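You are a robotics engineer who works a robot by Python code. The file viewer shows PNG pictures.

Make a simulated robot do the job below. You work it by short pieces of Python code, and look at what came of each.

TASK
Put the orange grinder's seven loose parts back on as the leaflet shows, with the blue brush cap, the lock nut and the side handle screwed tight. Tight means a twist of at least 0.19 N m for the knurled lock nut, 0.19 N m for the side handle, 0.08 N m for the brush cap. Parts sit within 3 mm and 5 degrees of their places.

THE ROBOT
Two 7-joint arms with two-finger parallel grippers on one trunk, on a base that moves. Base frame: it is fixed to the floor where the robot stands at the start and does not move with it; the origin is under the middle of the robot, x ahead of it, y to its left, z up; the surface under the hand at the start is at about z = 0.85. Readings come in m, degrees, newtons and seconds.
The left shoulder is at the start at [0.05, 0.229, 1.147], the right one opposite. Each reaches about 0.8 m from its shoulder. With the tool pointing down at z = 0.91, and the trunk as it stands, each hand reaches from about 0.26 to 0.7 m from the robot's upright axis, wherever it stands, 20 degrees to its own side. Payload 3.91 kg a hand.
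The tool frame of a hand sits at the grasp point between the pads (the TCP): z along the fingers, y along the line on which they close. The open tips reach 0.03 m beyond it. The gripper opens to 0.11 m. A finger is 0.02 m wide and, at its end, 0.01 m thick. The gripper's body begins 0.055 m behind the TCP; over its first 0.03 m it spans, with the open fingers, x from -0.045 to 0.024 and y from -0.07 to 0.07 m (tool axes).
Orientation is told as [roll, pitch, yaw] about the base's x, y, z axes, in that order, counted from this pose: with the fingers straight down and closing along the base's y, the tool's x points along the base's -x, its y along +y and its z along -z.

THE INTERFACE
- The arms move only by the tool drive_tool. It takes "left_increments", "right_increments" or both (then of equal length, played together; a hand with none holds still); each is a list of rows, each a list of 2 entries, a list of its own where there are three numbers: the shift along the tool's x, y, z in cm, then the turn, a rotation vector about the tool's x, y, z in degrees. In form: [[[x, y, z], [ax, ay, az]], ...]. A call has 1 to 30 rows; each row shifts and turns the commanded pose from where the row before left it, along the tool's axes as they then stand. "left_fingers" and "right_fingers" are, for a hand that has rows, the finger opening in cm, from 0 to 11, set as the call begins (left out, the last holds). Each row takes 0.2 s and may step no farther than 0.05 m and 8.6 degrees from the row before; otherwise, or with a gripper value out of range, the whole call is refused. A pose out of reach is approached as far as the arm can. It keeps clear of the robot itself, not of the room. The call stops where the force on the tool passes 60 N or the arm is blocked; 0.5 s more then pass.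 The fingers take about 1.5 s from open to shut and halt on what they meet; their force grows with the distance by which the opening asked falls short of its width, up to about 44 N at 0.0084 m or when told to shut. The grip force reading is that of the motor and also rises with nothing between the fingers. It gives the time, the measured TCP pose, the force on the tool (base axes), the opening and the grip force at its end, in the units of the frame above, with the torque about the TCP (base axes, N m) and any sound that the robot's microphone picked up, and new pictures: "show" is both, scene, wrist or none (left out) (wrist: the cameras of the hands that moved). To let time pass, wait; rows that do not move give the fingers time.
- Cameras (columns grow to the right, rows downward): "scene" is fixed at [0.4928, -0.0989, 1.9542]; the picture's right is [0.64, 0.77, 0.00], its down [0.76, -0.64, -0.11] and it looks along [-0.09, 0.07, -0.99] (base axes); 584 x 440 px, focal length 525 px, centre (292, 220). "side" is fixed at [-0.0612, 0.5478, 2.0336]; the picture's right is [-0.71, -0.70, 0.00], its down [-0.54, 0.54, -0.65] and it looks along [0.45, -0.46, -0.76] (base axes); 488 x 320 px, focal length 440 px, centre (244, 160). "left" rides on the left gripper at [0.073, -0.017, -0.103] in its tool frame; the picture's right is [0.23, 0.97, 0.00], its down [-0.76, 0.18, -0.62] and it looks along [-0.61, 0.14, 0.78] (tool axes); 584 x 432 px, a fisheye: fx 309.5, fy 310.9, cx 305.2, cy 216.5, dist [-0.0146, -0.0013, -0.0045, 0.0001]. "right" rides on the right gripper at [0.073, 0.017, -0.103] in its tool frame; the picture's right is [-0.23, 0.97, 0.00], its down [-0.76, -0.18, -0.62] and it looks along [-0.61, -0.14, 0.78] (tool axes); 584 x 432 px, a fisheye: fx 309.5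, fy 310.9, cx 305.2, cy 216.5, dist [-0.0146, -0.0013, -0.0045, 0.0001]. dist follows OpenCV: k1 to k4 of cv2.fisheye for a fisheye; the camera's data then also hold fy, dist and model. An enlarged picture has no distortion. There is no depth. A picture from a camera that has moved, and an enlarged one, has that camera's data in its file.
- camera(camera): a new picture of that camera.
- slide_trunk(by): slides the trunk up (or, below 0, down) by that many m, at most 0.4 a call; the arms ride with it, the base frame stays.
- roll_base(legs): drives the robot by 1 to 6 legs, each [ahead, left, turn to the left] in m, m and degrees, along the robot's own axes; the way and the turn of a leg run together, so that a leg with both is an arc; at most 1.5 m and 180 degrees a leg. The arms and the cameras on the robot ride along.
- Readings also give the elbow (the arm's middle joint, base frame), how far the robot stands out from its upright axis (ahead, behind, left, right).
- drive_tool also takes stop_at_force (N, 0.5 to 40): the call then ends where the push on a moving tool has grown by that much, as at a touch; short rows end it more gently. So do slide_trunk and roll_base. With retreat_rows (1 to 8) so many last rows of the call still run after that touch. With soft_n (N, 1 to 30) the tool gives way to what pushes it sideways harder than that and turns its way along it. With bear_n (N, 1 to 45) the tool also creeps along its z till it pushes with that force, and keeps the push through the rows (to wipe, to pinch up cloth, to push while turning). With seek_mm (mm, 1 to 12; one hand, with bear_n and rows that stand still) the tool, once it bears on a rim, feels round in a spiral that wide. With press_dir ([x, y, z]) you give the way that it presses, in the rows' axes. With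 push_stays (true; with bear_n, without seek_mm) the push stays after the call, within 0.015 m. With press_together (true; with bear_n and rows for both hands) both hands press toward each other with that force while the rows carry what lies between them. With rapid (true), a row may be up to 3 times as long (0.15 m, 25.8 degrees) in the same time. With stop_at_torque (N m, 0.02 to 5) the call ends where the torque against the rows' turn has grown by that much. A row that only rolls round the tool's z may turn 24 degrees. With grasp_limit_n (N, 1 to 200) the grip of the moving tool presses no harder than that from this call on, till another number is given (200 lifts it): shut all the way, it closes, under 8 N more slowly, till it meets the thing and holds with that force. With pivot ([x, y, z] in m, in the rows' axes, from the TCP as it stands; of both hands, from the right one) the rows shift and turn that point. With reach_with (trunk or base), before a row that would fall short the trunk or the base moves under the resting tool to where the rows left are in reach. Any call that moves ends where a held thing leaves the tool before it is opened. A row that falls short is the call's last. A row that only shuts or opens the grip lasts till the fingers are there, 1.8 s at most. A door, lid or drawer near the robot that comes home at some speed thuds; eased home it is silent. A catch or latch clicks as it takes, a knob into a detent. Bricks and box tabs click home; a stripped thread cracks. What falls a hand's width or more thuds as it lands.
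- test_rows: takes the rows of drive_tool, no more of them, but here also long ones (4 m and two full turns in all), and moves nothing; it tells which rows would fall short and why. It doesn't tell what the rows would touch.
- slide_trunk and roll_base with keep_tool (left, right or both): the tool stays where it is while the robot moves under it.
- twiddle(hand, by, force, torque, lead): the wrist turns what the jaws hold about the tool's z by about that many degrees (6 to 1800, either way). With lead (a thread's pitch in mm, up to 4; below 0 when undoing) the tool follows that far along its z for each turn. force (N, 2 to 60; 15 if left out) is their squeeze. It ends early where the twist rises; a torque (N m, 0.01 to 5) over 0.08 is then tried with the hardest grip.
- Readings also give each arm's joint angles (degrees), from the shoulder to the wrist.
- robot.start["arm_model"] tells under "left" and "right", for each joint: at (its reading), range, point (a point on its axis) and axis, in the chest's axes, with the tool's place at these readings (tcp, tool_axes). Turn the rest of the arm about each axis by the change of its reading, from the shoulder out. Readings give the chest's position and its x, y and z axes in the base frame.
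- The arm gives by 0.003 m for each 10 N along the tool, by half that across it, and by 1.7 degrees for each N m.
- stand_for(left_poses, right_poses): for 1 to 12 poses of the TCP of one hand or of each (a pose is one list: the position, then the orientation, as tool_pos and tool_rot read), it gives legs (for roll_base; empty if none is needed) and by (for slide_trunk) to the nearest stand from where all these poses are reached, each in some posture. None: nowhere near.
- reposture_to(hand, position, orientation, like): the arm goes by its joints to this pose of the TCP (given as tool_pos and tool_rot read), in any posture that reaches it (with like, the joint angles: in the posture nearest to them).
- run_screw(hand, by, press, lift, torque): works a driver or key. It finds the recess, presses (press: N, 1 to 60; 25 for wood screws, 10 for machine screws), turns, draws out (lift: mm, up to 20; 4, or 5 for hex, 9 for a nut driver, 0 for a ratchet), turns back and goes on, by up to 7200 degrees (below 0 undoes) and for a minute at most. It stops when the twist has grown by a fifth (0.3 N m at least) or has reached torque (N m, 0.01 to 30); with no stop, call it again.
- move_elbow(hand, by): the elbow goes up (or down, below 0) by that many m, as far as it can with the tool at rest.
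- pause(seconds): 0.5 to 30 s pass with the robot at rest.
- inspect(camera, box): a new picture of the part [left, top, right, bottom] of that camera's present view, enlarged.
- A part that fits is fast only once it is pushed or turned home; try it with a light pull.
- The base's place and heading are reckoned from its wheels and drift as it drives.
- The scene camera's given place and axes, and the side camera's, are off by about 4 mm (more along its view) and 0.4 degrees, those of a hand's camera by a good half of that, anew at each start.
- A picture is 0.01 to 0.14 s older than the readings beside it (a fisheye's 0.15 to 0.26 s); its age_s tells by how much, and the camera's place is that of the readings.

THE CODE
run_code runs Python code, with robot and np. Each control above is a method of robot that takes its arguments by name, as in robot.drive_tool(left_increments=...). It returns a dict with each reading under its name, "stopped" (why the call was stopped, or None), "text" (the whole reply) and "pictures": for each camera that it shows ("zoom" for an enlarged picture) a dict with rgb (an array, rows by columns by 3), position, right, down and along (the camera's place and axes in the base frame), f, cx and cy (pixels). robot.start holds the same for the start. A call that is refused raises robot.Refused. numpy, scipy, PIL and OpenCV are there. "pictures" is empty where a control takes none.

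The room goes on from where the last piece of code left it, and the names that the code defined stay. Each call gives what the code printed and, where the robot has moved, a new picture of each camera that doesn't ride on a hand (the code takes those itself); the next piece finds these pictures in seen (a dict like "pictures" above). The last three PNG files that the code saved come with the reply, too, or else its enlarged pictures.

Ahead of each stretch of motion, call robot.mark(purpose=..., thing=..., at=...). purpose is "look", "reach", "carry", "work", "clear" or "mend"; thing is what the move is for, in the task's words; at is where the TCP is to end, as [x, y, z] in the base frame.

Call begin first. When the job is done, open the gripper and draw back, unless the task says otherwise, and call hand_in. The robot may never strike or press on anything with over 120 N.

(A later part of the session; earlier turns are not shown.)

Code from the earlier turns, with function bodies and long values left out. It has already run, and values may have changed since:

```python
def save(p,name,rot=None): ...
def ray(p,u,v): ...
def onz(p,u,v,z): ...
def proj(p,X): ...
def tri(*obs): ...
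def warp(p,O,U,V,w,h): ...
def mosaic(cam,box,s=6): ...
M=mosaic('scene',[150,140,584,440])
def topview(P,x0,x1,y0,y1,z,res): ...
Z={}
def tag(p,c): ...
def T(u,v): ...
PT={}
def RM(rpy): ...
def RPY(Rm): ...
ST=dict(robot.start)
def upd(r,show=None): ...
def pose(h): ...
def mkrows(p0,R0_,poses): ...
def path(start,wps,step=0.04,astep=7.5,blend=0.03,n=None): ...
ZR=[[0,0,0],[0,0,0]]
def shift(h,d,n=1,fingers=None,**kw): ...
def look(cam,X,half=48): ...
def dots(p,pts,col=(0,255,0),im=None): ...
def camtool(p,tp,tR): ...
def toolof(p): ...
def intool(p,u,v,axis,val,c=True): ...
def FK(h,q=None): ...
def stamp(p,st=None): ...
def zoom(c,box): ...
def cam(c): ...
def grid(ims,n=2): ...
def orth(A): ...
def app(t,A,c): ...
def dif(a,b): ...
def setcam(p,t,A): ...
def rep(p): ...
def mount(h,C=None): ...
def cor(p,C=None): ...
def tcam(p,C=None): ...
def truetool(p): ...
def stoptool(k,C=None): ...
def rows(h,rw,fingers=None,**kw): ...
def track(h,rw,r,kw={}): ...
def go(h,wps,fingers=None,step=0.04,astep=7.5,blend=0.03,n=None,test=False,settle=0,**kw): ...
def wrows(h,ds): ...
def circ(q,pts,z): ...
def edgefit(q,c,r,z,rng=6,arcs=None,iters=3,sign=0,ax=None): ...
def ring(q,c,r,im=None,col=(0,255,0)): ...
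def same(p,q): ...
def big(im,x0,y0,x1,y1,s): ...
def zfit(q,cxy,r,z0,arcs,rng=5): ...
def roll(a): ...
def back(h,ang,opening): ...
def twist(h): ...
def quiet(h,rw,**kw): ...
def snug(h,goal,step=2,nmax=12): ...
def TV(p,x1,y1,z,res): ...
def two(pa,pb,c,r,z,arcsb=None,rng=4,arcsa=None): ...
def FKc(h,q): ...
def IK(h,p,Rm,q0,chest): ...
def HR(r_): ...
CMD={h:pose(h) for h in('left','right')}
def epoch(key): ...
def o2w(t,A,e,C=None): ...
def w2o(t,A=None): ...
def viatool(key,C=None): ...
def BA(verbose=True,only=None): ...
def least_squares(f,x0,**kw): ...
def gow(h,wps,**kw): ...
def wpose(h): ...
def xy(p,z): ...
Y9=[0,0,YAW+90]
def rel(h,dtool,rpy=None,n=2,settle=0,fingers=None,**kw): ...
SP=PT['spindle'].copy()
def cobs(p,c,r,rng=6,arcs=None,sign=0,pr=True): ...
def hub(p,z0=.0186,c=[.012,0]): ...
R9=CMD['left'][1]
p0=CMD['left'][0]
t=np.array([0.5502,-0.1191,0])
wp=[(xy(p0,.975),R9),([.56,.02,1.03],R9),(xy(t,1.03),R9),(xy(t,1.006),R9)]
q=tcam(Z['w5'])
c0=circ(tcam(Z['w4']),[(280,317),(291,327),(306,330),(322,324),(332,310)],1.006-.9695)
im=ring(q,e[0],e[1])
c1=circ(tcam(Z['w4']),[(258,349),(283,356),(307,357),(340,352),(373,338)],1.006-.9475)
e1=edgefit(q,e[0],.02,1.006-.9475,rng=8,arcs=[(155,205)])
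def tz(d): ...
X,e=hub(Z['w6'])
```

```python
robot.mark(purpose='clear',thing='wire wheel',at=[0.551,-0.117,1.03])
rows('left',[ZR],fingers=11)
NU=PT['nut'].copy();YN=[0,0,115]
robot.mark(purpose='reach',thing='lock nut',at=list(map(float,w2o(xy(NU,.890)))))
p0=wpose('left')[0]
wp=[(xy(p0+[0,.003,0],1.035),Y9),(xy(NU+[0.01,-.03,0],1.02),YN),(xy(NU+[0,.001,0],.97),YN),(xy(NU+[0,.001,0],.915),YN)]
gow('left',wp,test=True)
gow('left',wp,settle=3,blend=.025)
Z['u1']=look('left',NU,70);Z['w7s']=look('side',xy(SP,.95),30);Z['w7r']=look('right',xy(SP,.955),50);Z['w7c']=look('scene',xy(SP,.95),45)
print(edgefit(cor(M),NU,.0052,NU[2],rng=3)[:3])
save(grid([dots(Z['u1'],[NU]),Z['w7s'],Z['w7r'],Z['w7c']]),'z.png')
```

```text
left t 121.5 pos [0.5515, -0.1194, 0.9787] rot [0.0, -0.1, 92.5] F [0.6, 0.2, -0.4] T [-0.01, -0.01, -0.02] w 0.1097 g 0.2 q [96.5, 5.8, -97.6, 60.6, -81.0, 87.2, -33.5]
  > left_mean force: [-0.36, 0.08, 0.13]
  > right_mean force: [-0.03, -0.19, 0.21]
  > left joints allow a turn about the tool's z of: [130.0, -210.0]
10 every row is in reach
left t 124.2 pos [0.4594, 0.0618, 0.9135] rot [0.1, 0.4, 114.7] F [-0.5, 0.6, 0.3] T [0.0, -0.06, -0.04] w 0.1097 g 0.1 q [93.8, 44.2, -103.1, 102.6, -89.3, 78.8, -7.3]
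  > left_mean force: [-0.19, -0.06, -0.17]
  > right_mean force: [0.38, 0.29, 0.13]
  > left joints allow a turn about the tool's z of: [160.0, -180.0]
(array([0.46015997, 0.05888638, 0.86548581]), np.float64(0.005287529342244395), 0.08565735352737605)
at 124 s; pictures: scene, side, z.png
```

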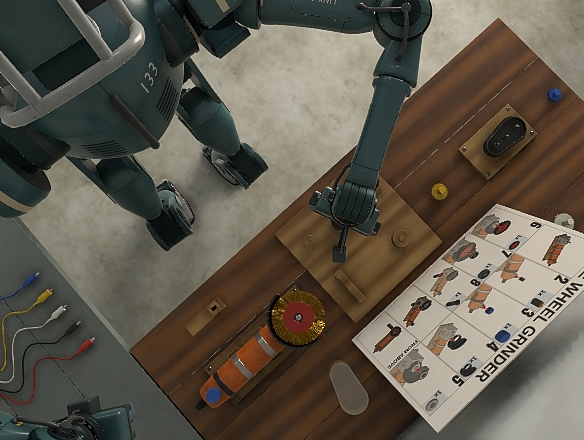

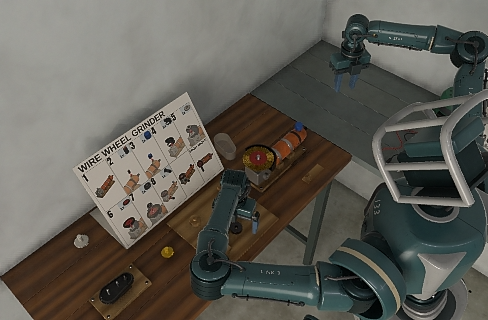

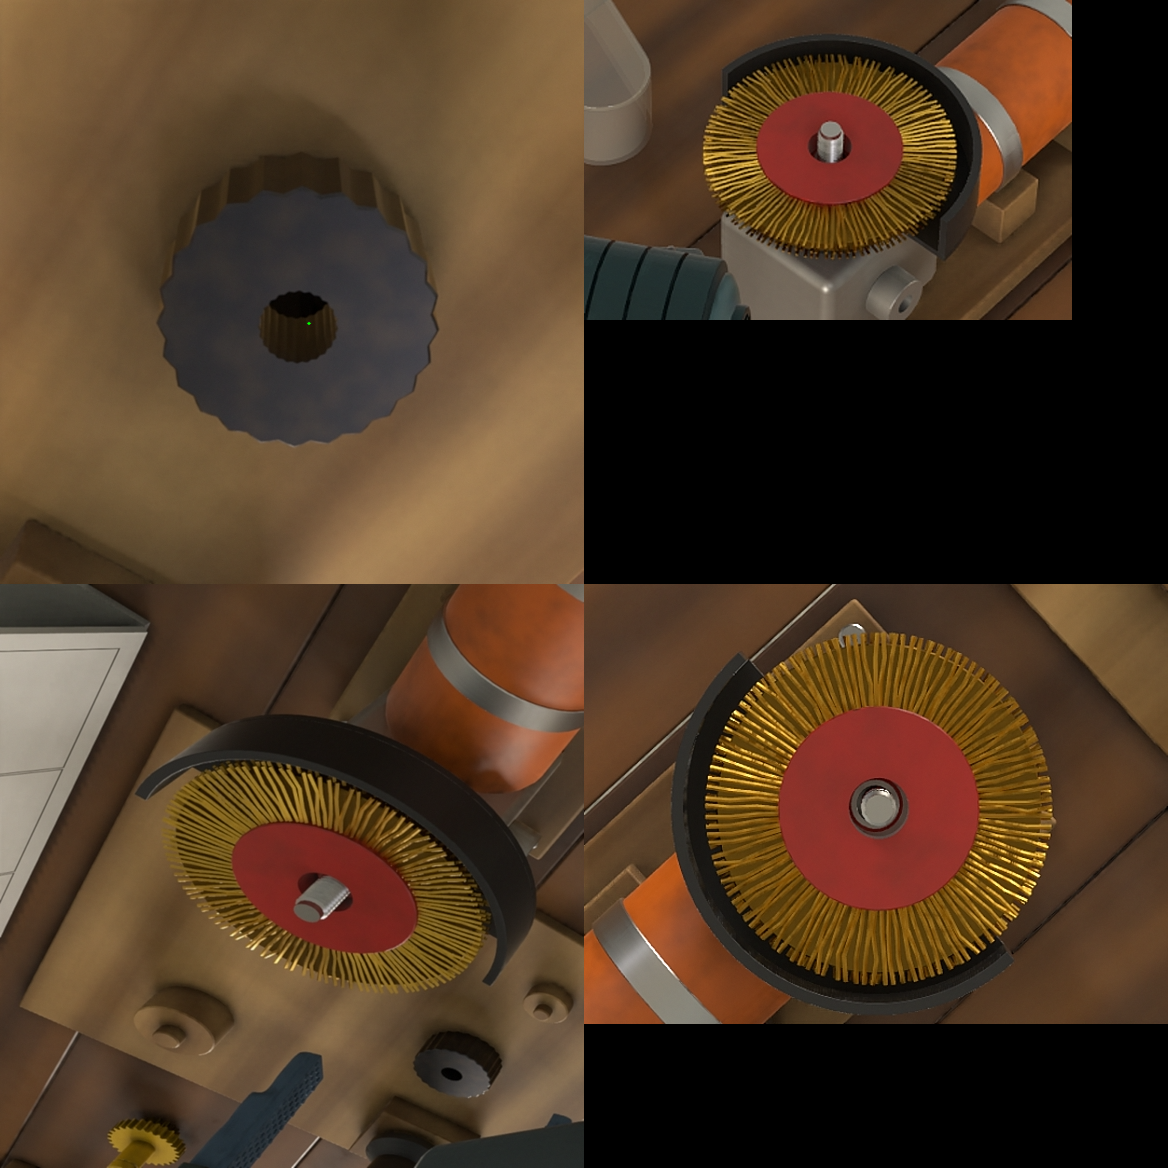

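```python
q=tcam(Z['u1']);zz=.9137-.8658
X=onz(q,298,327.5,zz);print(X,circ(q,[(157,322),(439,328),(298,446),(301,187),(178,387),(416,392)],zz))
print('bottom',[ (z_,onz(q,301,152,zz+z_).round(4)) for z_ in(.012,.014,.015)],onz(q,301,187,zz))
rel('left',[X[0],X[1],zz-.0236],[0,0,114.7],n=5,fingers=5.0,settle=2)
Z['u2']=look('left',NU,70)
save(dots(Z['u2'],[NU]),'z.png')
```

```text
[ 0.00086649 -0.00104614  0.0479    ] (array([ 0.001, -0.001]), np.float64(0.01959), array([-0.03, -0.11, -0.18, -0.01,  0.12,  0.21]))
bottom [(0.012, array([ 0.0205, -0.0052,  0.0599])), (0.014, array([ 0.0199, -0.0051,  0.0619])), (0.015, array([ 0.0195, -0.005 ,  0.0629]))] [ 0.0201304  -0.00518266  0.0479    ]
left t 126.1 pos [0.4611, 0.0601, 0.8909] rot [0.1, -0.2, 114.7] F [-0.3, -0.7, -0.1] T [0.03, 0.04, 0.0] w 0.0507 g 0.0 q [91.3, 43.0, -104.1, 101.0, -91.5, 77.0, -7.2]
  > left_mean force: [-0.02, 0.21, -0.27]
  > right_mean force: [0.06, -0.3, 0.0]
  > left joints allow a turn about the tool's z of: [160.0, -180.0]
at 126 s; pictures: scene, side, z.png
```

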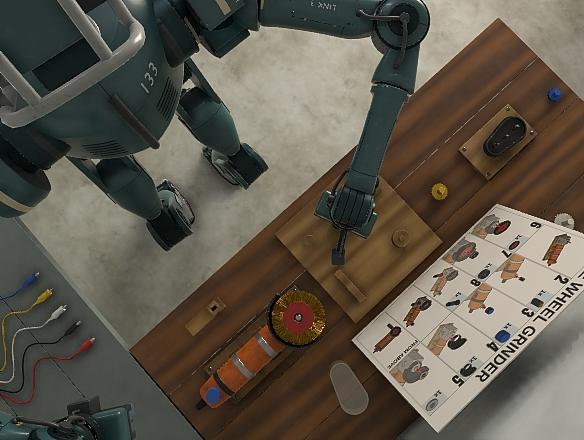

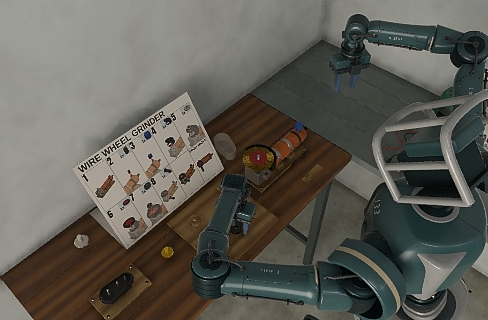

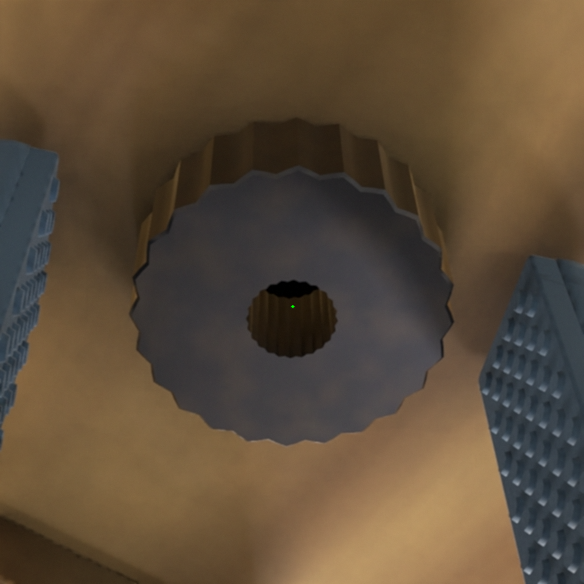

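```python
q=tcam(Z['u2']);zz=.0245
c=circ(q,[(130,313),(455,322),(287,446),(300,166),(138,347),(178,409),(398,414),(443,356)],zz);print(c,onz(q,292,319.5,zz))
s_=.01959/c[1];X=q['position']+(np.r_[c[0],zz]-q['position'])*s_;print(X)
for u,v in[(130,313),(455,322),(135,277),(443,356)]: d=onz(q,u,v,zz)[:2]-c[0];print(np.degrees(np.arctan2(d[1],d[0])).round(1),end=' ')
```

```text
(array([-0.0011,  0.0014]), np.float64(0.01963), array([ 0.01,  0.08, -0.14,  0.04, -0.18,  0.23,  0.15, -0.19])) [-0.00131588  0.00136969  0.0245    ]
[-0.00094819  0.00135996  0.02424381]
-101.1 78.4 -86.4 93.1
at 126 s; pictures: none, as the robot has not moved
```

```python
rows('left',[[[-.09,.13,.05],[0,0,-4.1]]]+[ZR]*3,fingers=0,grasp_limit_n=22)
if ST['left_grip_force']<14: rows('left',[ZR]*2)
Z['u3']=look('left',NU,70)
robot.mark(purpose='carry',thing='lock nut',at=[0.551,-0.1325,1.001])
p0=CMD['left'][0];t=np.array([0.551,-0.1325,0])
wp=[(xy(p0,.965),[0,0,119]),([.49,.0,1.025],[0,0,200]),(xy(t,1.03),[0,0,284]),(xy(t,1.012),[0,0,286])]
go('left',wp,test=True,astep=8.4,settle=3)
go('left',wp,astep=8.4,settle=3)
Z['u4']=look('left',SP+[0,0,.008],70);Z['u4r']=look('right',SP+[0,0,.003],28);Z['u4s']=look('side',SP,22)
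save(grid([Z['u3'],Z['u4'],Z['u4r'],Z['u4s']]),'z.png')
```

```text
left t 127.0 pos [0.4609, 0.0618, 0.8893] rot [0.1, -0.1, 119.1] F [0.3, 1.1, -0.3] T [-0.01, 0.01, -0.01] w 0.0373 g 20.6 q [91.2, 43.2, -104.0, 101.2, -91.7, 77.0, -2.8]
  > left_mean force: [-0.11, -0.19, -0.18]
  > right_mean force: [0.15, 0.3, -0.13]
  > left joints allow a turn about the tool's z of: [170.0, -170.0]
26 every row is in reach
left t 132.3 pos [0.5522, -0.1319, 1.011] rot [0.0, 0.1, -74.1] F [0.0, -0.7, -1.6] T [0.0, 0.0, 0.0] w 0.0371 g 20.4 q [103.7, 2.1, -104.8, 56.8, -70.7, 86.1, 158.2]
  > left_mean force: [-0.04, -0.24, -1.13]
  > right_mean force: [0.02, -0.27, -0.09]
  > left joints allow a turn about the tool's z of: [330.0, -10.0]
at 132 s; pictures: scene, side, z.png
```

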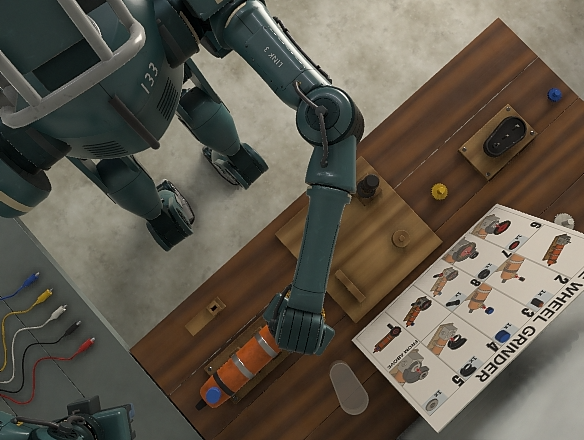

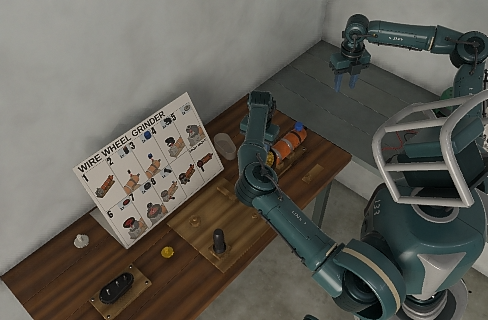

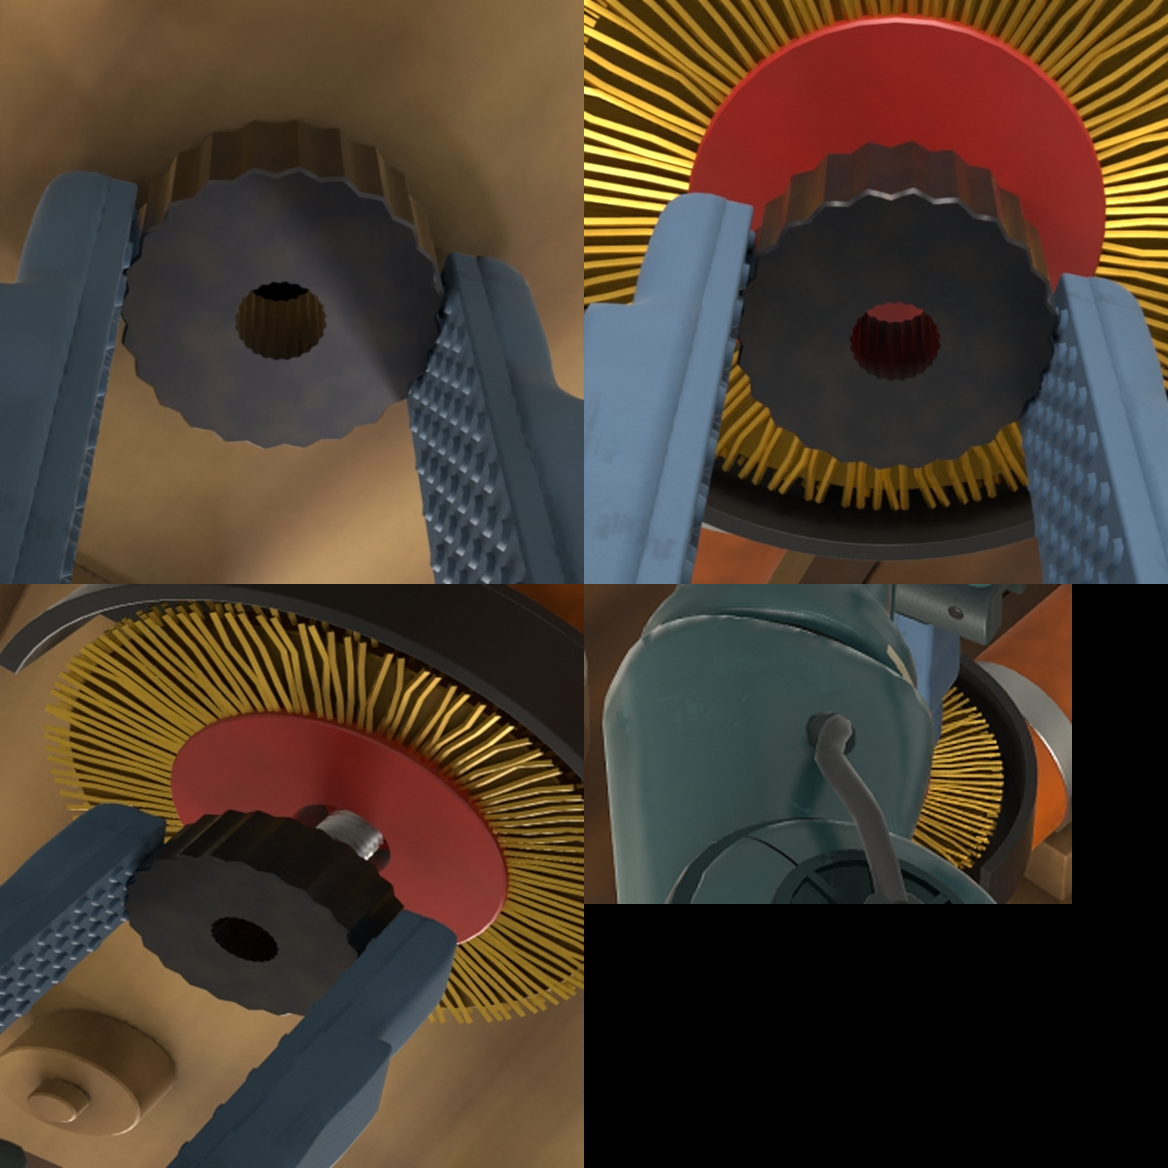

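```python
zh=.9592;qs=cor(Z['w7c'])
eh=edgefit(qs,SP,.029,zh,rng=4);es=edgefit(qs,SP,.0041,.9692,rng=2);print(eh[:3],es[:3]);dsp=xy(es[0]-eh[0],0)
ql=cor(Z['u4']);c0=circ(ql,[(107,185),(160,82),(310,15),(470,85),(522,215)],zh);el=edgefit(ql,c0[0],c0[1],zh,rng=4,arcs=[(10,175)]);print('left hub',el[:3])
qr=cor(Z['u4r']);c0=circ(qr,[(171,195),(270,128),(420,180),(508,295),(465,358)],zh);er=edgefit(qr,c0[0],c0[1],zh,rng=4,arcs=[(150,370)]);print('right hub',er[:3])
ql=dict(ql,position=ql['position']+eh[0]-el[0]);qr=dict(qr,position=qr['position']+eh[0]-er[0])
X,e=tri((ql,311,342),(qr,244.5,355.5));print(X,e,'nut - spindle',(X-es[0]).round(4))
print('nut in tool',onz(tcam(Z['u4']),311,342,.0238))
save(grid([ring(ql,eh[0],el[1]),ring(qr,eh[0],er[1])]),'z.png')
```

```text
(array([ 0.55122511, -0.13317923,  0.9592    ]), np.float64(0.02889922256713301), 0.12672060873026442) (array([ 0.55083874, -0.132715  ,  0.9692    ]), np.float64(0.0053192298005566895), 0.12018883407468066)
left hub (array([ 0.55227886, -0.1310804 ,  0.9592    ]), np.float64(0.028376149671191182), 0.10844702099403747)
right hub (array([ 0.55158029, -0.13141615,  0.9592    ]), np.float64(0.02899048980243665), 0.06426352970995315)
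[ 0.55059435 -0.13355554  0.98897714] [7.23361385156975e-05, 7.233613851577462e-05] nut - spindle [-0.0002 -0.0008  0.0198]
nut in tool [4.66807665e-04 8.68657003e-05 2.38000000e-02]
at 132 s; pictures: z.png
```

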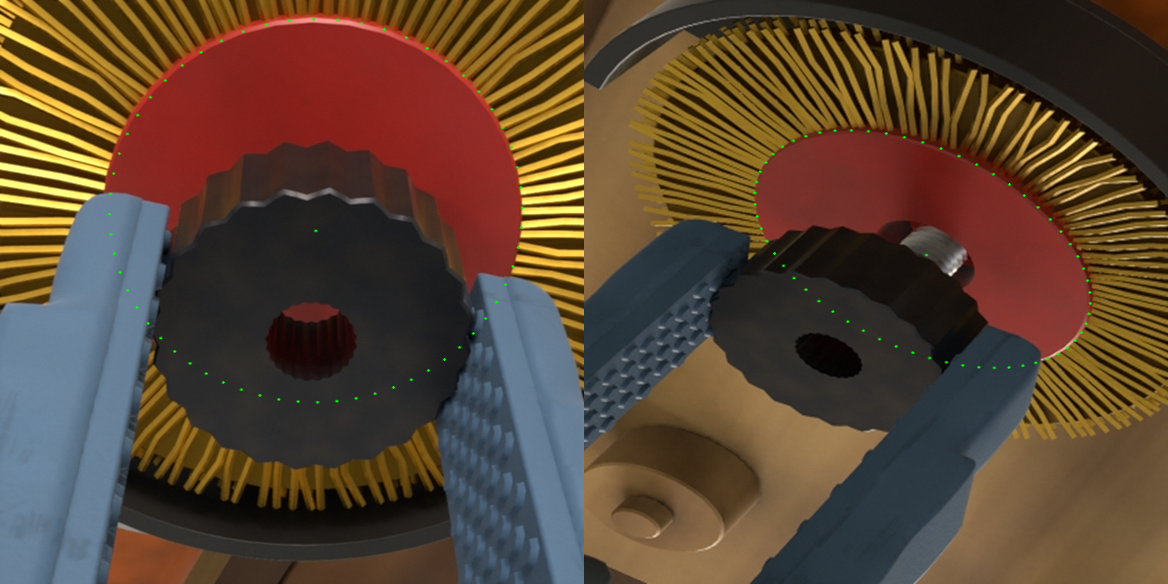

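```python
def red(p):
    a=p['rgb'].astype(float);m=np.clip((a[...,0]-a[...,1])/(a[...,0]+10)-(a[...,1]-a[...,2])/(a[...,0]+10),0,.35)/.35*255
    return dict(p,rgb=np.repeat(m[...,None],3,2).astype(np.uint8))
eh=edgefit(red(qs),SP,.029,zh,rng=4,sign=-1)
el=edgefit(red(ql),eh[0],.029,zh,rng=8,arcs=[(10,170)],sign=-1);er=edgefit(red(qr),eh[0],.029,zh,rng=5,arcs=[(150,370)],sign=-1);print(eh[:3],el[:3],er[:3])
ql=dict(ql,position=ql['position']+eh[0]-el[0]);qr=dict(qr,position=qr['position']+eh[0]-er[0])
X,e=tri((ql,311,342),(qr,244.5,355.5));dd=es[0]-X;print(X,e,'to go',dd.round(4))
assert np.linalg.norm(dd[:2])<.002
rows('left',wrows('left',[[dd[0],dd[1],-.002]]+[[0,0,-.002]]*8),stop_at_force=4)
Z['u5']=look('left',SP+[0,0,.004],70);Z['u5r']=look('right',SP+[0,0,.003],28)
save(grid([Z['u5'],Z['u5r']]),'z.png')
```

```text
(array([ 0.55139639, -0.13328029,  0.9592    ]), np.float64(0.029053737243137503), 0.06986890721954672) (array([ 0.55065474, -0.13329449,  0.9592    ]), np.float64(0.028771803250315496), 0.08131940474039902) (array([ 0.5511338 , -0.13476888,  0.9592    ]), np.float64(0.028703042753414322), 0.181917685795039)
[ 0.55094036 -0.13312243  0.98978197] [7.677959522012844e-05, 7.67795952200536e-05] to go [-0.0001  0.0004 -0.0206]
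left t 134.3 pos [0.5505, -0.1323, 1.0011] rot [0.0, 0.1, -74.1] F [-0.5, 0.4, -0.3] T [0.0, -0.03, 0.0] w 0.0371 g 19.3 q [103.0, 2.1, -105.2, 57.1, -71.2, 85.3, 158.5]
STOPPED stopped in row 7 (left hand): the force on the tool changed by as much as was asked; the commanded pose now lies on the row's line, as far along as the tool got
  > left joints allow a turn about the tool's z of: [330.0, -10.0]
  (resync) [-0.0007 -0.0004  0.0074]
at 134 s; pictures: scene, side, z.png
```

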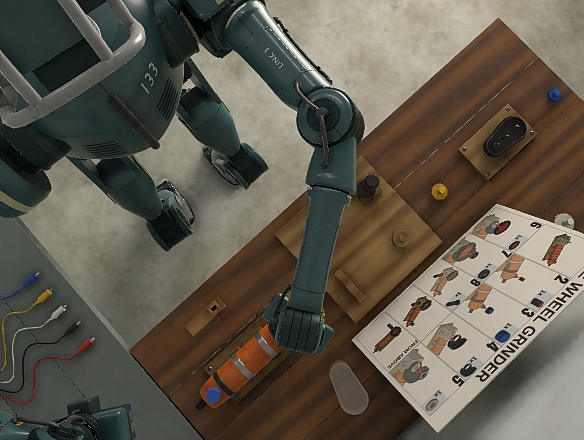

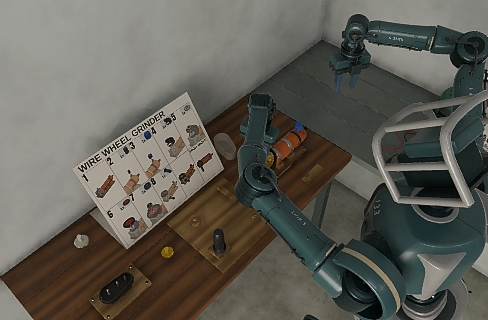

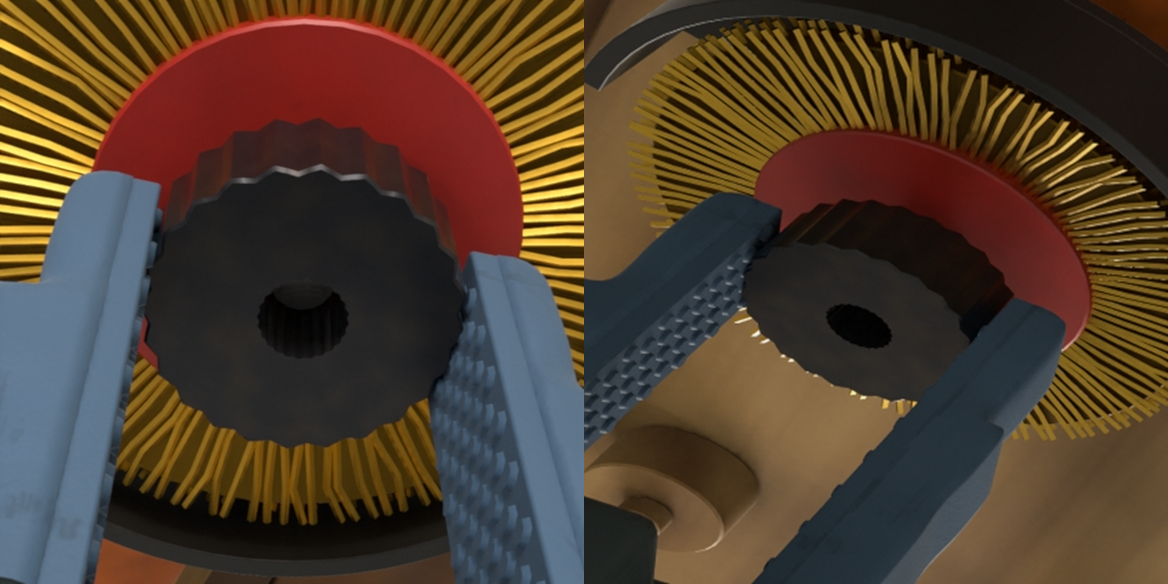

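```python
robot.mark(purpose='work',thing='lock nut',at=[0.551,-0.1323,0.996])
rw=[roll(10)]+[roll(16)]*19+[roll(10)]
print(robot.test_rows(left_increments=rw)['text'])
r=rows('left',rw,bear_n=3,stop_at_torque=0.15)
Z['u6']=look('left',SP+[0,0,.004],70);Z['u6r']=look('right',SP+[0,0,.003],28)
save(grid([Z['u6'],same(Z['u5r'],Z['u6r'])]),'z.png')
```

```text
every row is in reach
left t 138.9 pos [0.5493, -0.1307, 1.0006] rot [0.3, 0.4, -37.6] F [-3.1, 5.1, 2.2] T [0.15, -0.07, 0.05] w 0.0362 g 20.5 q [95.4, 3.2, -90.9, 57.0, -85.3, 93.0, -163.7]
  > left joints allow a turn about the tool's z of: [0.0, -340.0]
  (resync) [-0.0012  0.0016 -0.0005]
at 139 s; pictures: scene, side, z.png
```

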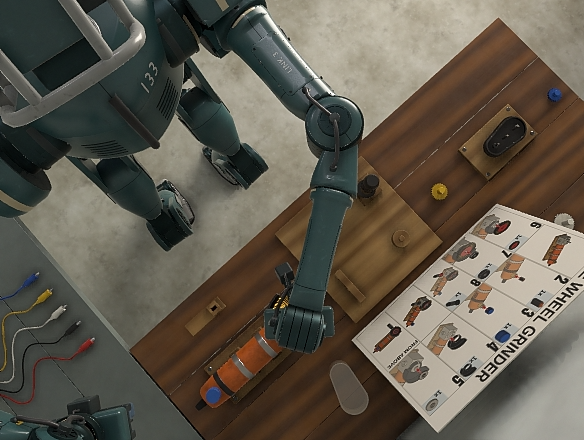

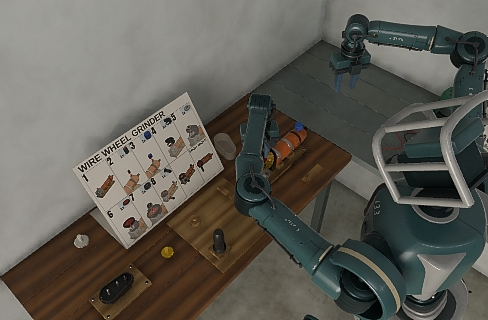

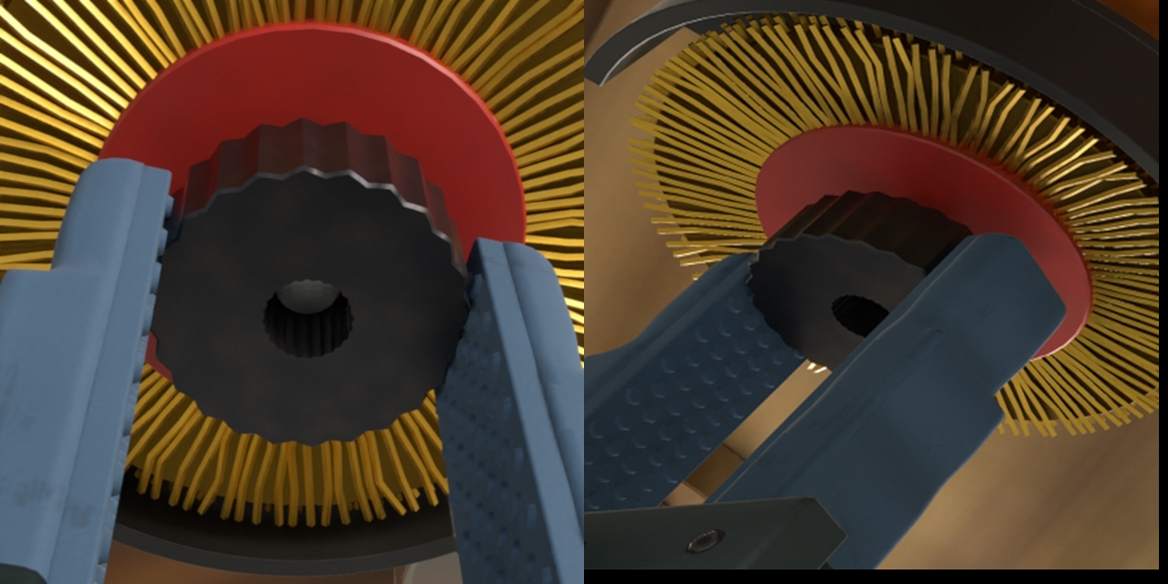

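```python
def back(h,ang,opening,d=(0,0,0),settle=0):
    n=int(np.ceil((ang-20)/24))
    return rows(h,[ZR,wrows(h,[d])[0],roll(-10)]+[roll(-(ang-20)/n)]*n+[roll(-10)]+[ZR]*settle,fingers=opening)
back('left',324,5.0,(-.0009,.0014,0),settle=2)
Z['u7']=look('left',SP+[0,0,.004],70)
save(Z['u7'],'z.png')
```

```text
left t 143.9 pos [0.5518, -0.1327, 0.9991] rot [0.2, 0.1, -73.8] F [0.7, -0.2, -0.2] T [0.03, -0.01, -0.01] w 0.0505 g 0.1 q [100.8, 2.9, -101.1, 57.6, -75.4, 87.1, 159.5]
  > left_mean force: [-0.08, -0.1, 0.06]
  > right_mean force: [-0.12, -0.05, 0.16]
  > left joints allow a turn about the tool's z of: [330.0, -10.0]
at 144 s; pictures: scene, side, z.png
```

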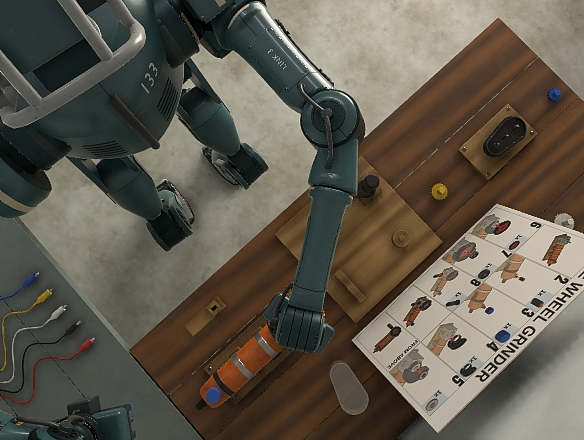

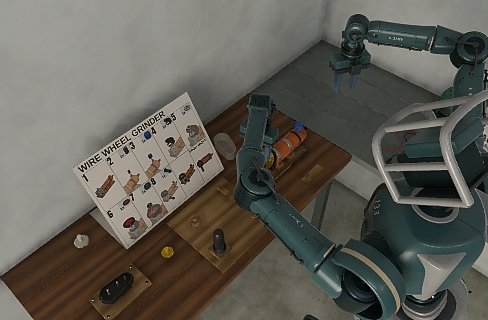

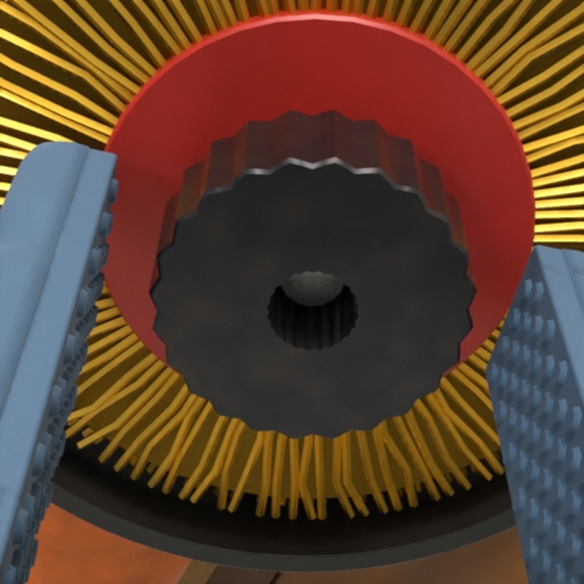

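```python
X=onz(tcam(Z['u7']),312,311.5,.0236);print(X)
rows('left',[[[float(X[0]*70),float(X[1]*70),0],[0,0,0]]]+[ZR]*3,fingers=0,grasp_limit_n=18)
r=rows('left',rw,bear_n=3,stop_at_torque=0.15)
if not r['stopped']:
    back('left',324,5.0)
    rows('left',[ZR],fingers=0)
    r=rows('left',[roll(10)]+[roll(13.2)]*23+[roll(10)],bear_n=3,stop_at_torque=0.15)
Z['u8']=look('left',SP+[0,0,.004],70);Z['u8r']=look('right',SP+[0,0,.003],28)
save(grid([Z['u8'],same(Z['u5r'],Z['u8r'])]),'z.png')
```

```text
[-0.00057412 -0.00013093  0.0236    ]
left t 145.8 pos [0.5516, -0.1328, 0.999] rot [0.1, 0.1, -73.8] F [0.3, 0.1, -0.2] T [0.01, -0.04, 0.02] w 0.037 g 16.9 q [100.7, 2.9, -101.1, 57.6, -75.4, 87.1, 159.5]
  > left_mean force: [-0.36, -0.19, 0.02]
  > right_mean force: [0.26, 0.16, 0.13]
  > left joints allow a turn about the tool's z of: [330.0, -10.0]
left t 150.4 pos [0.5515, -0.1315, 0.9975] rot [0.1, 0.0, -38.2] F [0.3, 0.0, 1.8] T [0.04, 0.0, 0.07] w 0.037 g 16.8 q [94.8, 3.5, -90.0, 57.6, -86.4, 93.0, -163.9]
  > left joints allow a turn about the tool's z of: [0.0, -340.0]
  (resync) [ 0.0016 -0.0004 -0.0024]
left t 154.4 pos [0.5512, -0.1322, 0.995] rot [-0.1, 0.3, -73.8] F [0.6, -0.4, 0.1] T [-0.02, 0.01, 0.01] w 0.05 g 0.1 q [99.2, 2.9, -99.0, 57.2, -77.7, 88.2, 159.6]
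  > left joints allow a turn about the tool's z of: [330.0, -10.0]
left t 155.6 pos [0.5512, -0.1322, 0.9951] rot [-0.1, 0.3, -73.8] F [0.1, -0.8, -0.9] T [0.0, 0.0, 0.01] w 0.0375 g 16.5 q [99.2, 2.9, -99.0, 57.2, -77.7, 88.3, 159.7]
  > left_mean force: [-0.19, 0.11, 0.02]
  > right_mean force: [0.22, 0.15, -0.09]
  > left joints allow a turn about the tool's z of: [330.0, -10.0]
left t 160.9 pos [0.5515, -0.1307, 0.9949] rot [0.2, -0.1, -37.3] F [1.0, 0.6, 1.6] T [0.04, -0.01, 0.03] w 0.0375 g 16.6 q [94.2, 3.6, -89.6, 57.8, -87.0, 92.7, -163.1]
  > left joints allow a turn about the tool's z of: [0.0, -330.0]
  (resync) [ 0.0001  0.0011 -0.0015]
at 161 s; pictures: scene, side, z.png
```

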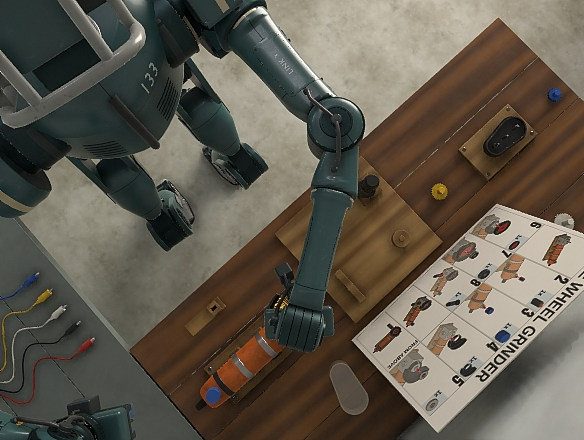

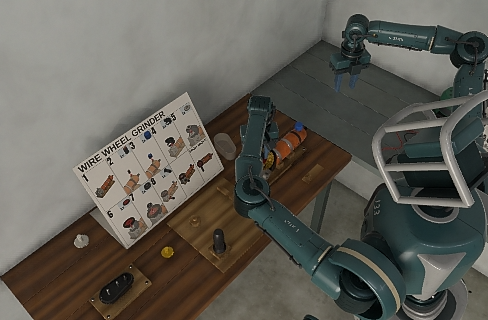

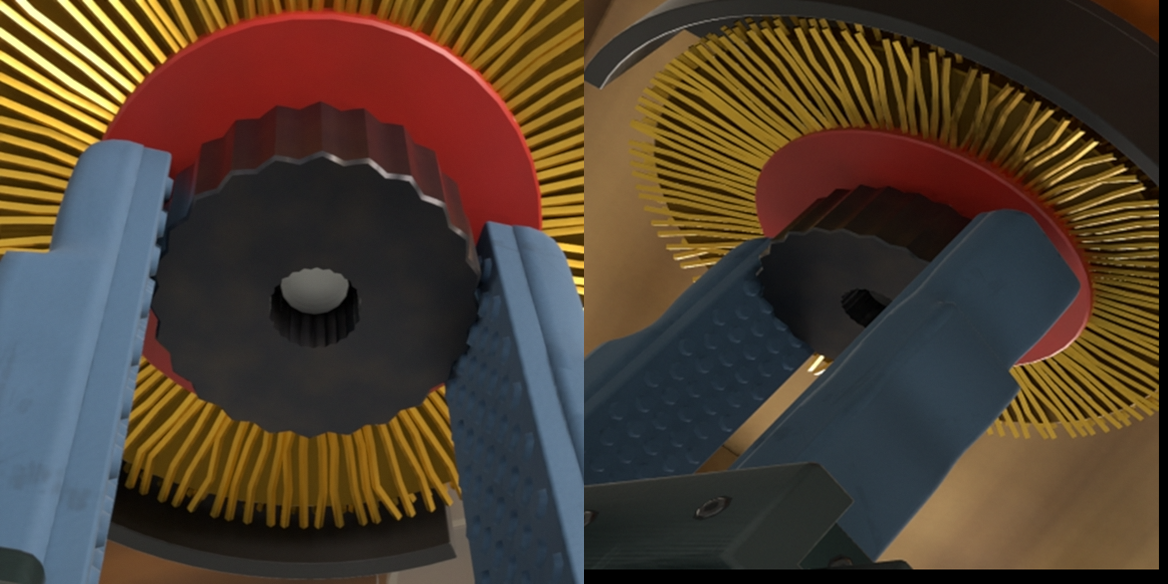

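```python
back('left',324,5.0,(0,0,.002))
rows('left',[ZR],fingers=0,grasp_limit_n=20)
r=rows('left',[roll(10)]*30,bear_n=3,stop_at_torque=0.15)
Z['u9']=look('left',SP+[0,0,.004],70);Z['u9r']=look('right',SP+[0,0,.003],28)
save(grid([Z['u9'],same(Z['u5r'],Z['u9r'])]),'z.png')
```

```text
left t 165.1 pos [0.5514, -0.1307, 0.9952] rot [0.2, 0.0, -73.4] F [0.5, -0.2, -0.2] T [0.01, 0.02, -0.01] w 0.0505 g 0.0 q [98.2, 3.4, -97.1, 57.8, -79.6, 88.8, 160.5]
  > left joints allow a turn about the tool's z of: [330.0, -10.0]
left t 166.2 pos [0.5512, -0.1309, 0.9951] rot [0.1, 0.1, -73.6] F [-0.7, -0.5, 0.8] T [0.02, 0.0, 0.0] w 0.0377 g 16.3 q [98.2, 3.4, -97.1, 57.8, -79.6, 88.8, 160.2]
  > left_mean force: [0.12, 0.15, -0.19]
  > right_mean force: [0.1, 0.16, 0.11]
  > left joints allow a turn about the tool's z of: [330.0, -10.0]
left t 172.8 pos [0.5511, -0.1316, 0.9935] rot [0.3, 0.0, -13.8] F [0.4, 1.5, 1.6] T [-0.12, 0.02, 0.06] w 0.0377 g 16.4 q [94.1, 3.5, -89.6, 57.6, -87.1, 92.9, -139.6]
  > left joints allow a turn about the tool's z of: [30.0, -310.0]
  (resync) [-0.0003 -0.0008 -0.0026]
at 173 s; pictures: scene, side, z.png
```

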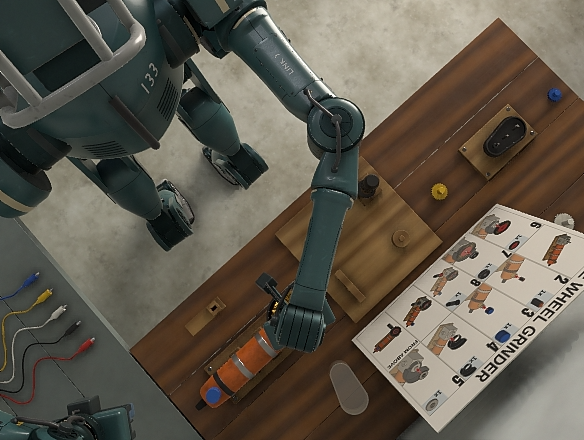

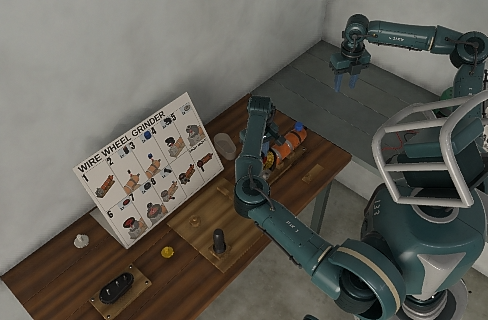

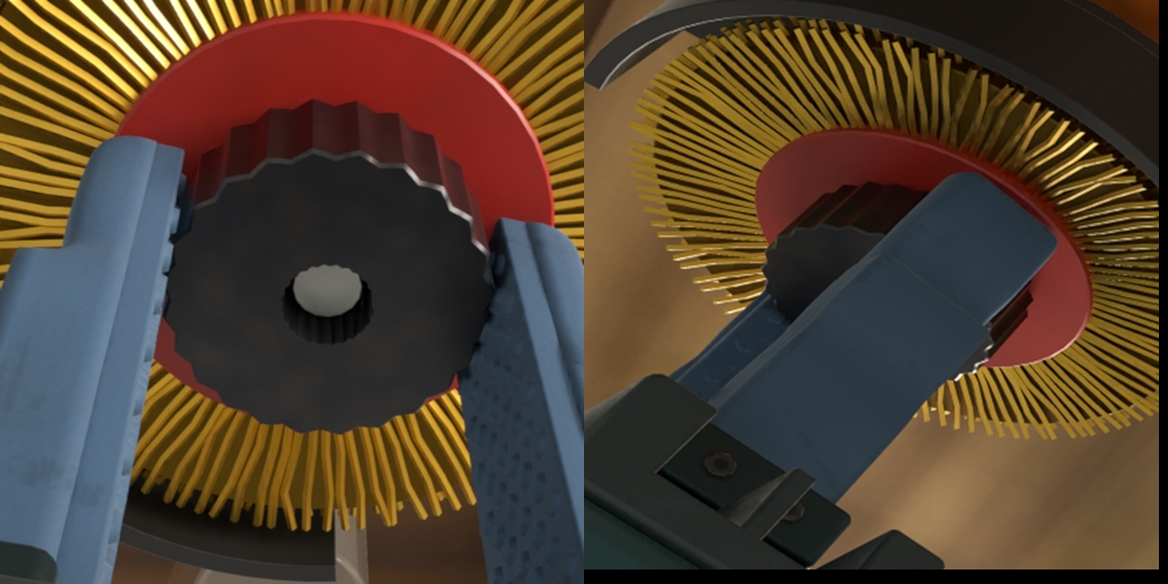

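```python
back('left',300,5.0,(0,0,.0035))
rows('left',[ZR],fingers=0,grasp_limit_n=20)
r=rows('left',[roll(10)]*30,bear_n=3,stop_at_torque=0.15)
Z['u9']=look('left',SP+[0,0,.004],70);Z['u9r']=look('right',SP+[0,0,.003],28)
save(grid([Z['u9'],same(Z['u5r'],Z['u9r'])]),'z.png')
```

```text
left t 176.6 pos [0.5521, -0.1314, 0.9964] rot [0.1, 0.1, -73.4] F [-0.5, -0.5, 0.9] T [-0.02, 0.02, 0.02] w 0.0503 g 0.1 q [97.0, 3.4, -94.6, 57.9, -82.1, 90.3, 160.8]
  > left joints allow a turn about the tool's z of: [330.0, -10.0]
left t 177.8 pos [0.5524, -0.1312, 0.9964] rot [0.2, 0.1, -73.6] F [0.3, -0.1, 0.0] T [0.03, 0.0, 0.01] w 0.0374 g 16.7 q [97.0, 3.4, -94.5, 57.8, -82.1, 90.3, 160.5]
  > left_mean force: [0.03, -0.12, 0.07]
  > right_mean force: [-0.05, -0.03, 0.2]
  > left joints allow a turn about the tool's z of: [330.0, -10.0]
left t 182.0 pos [0.5514, -0.1318, 0.9937] rot [-0.1, 0.0, 114.9] F [1.9, -0.1, 0.3] T [0.0, -0.04, -0.16] w 0.0363 g 20.0 q [94.7, 3.6, -90.5, 57.9, -86.0, 92.3, -10.7]
STOPPED stopped in row 18 (left hand): the torque grew by the amount asked; the commanded pose is now the measured one
  > left joints allow a turn about the tool's z of: [160.0, -180.0]
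  (resync) [-0.0002 -0.0003 -0.003 ]
at 182 s; pictures: scene, side, z.png
```

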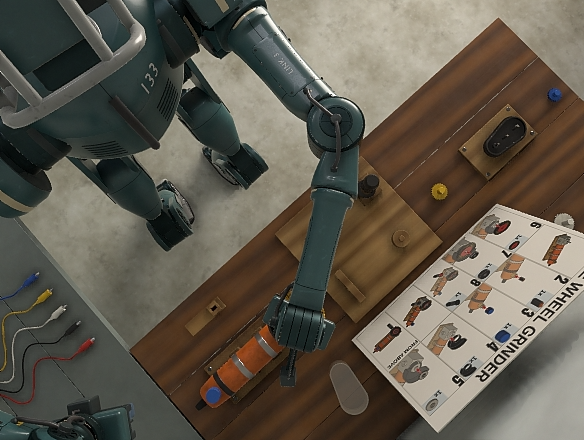

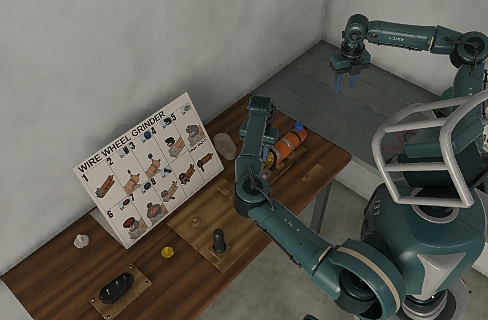

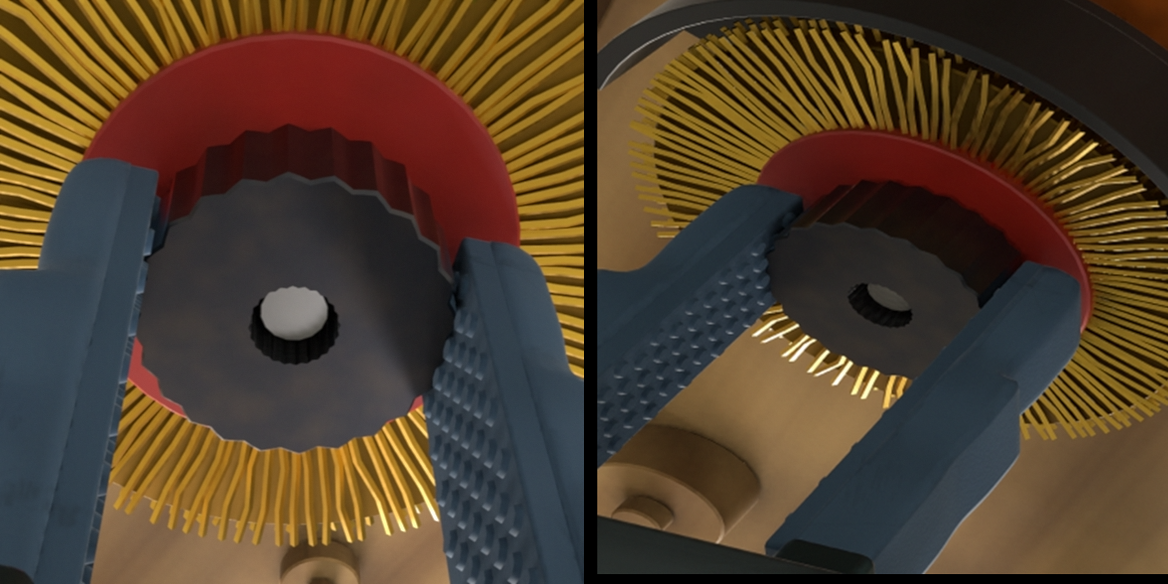

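```python
quiet('left',[roll(1.5)],grasp_limit_n=36,left_fingers=0);print(twist('left'),ST['left_grip_force'])
snug('left',0.29,step=2)
Z['u10']=look('left',SP+[0,0,.004],70)
save(grid([Z['u9'],same(Z['u9'],Z['u10'])]),'z.png')
```

```text
0.22006897826807378 34.6
0 0.22 [-0.1, -0.1, 112.3] [-0.2, 0.4, -0.2] 0.0362
1 0.25 [-0.1, 0.0, 110.2] [-0.7, -0.3, 0.3] 0.0362
2 0.26 [-0.2, 0.0, 108.4] [-0.2, 0.2, 0.4] 0.0362
3 0.29 [-0.1, 0.0, 106.4] [-1.0, -0.2, 0.5] 0.0362
4 0.31 [-0.2, 0.0, 104.4] [-0.4, 0.2, 0.1] 0.0362
5 0.35 [0.0, -0.1, 103.5] [-1.3, -0.2, 0.2] 0.0362
at 185 s; pictures: scene, side, z.png
```

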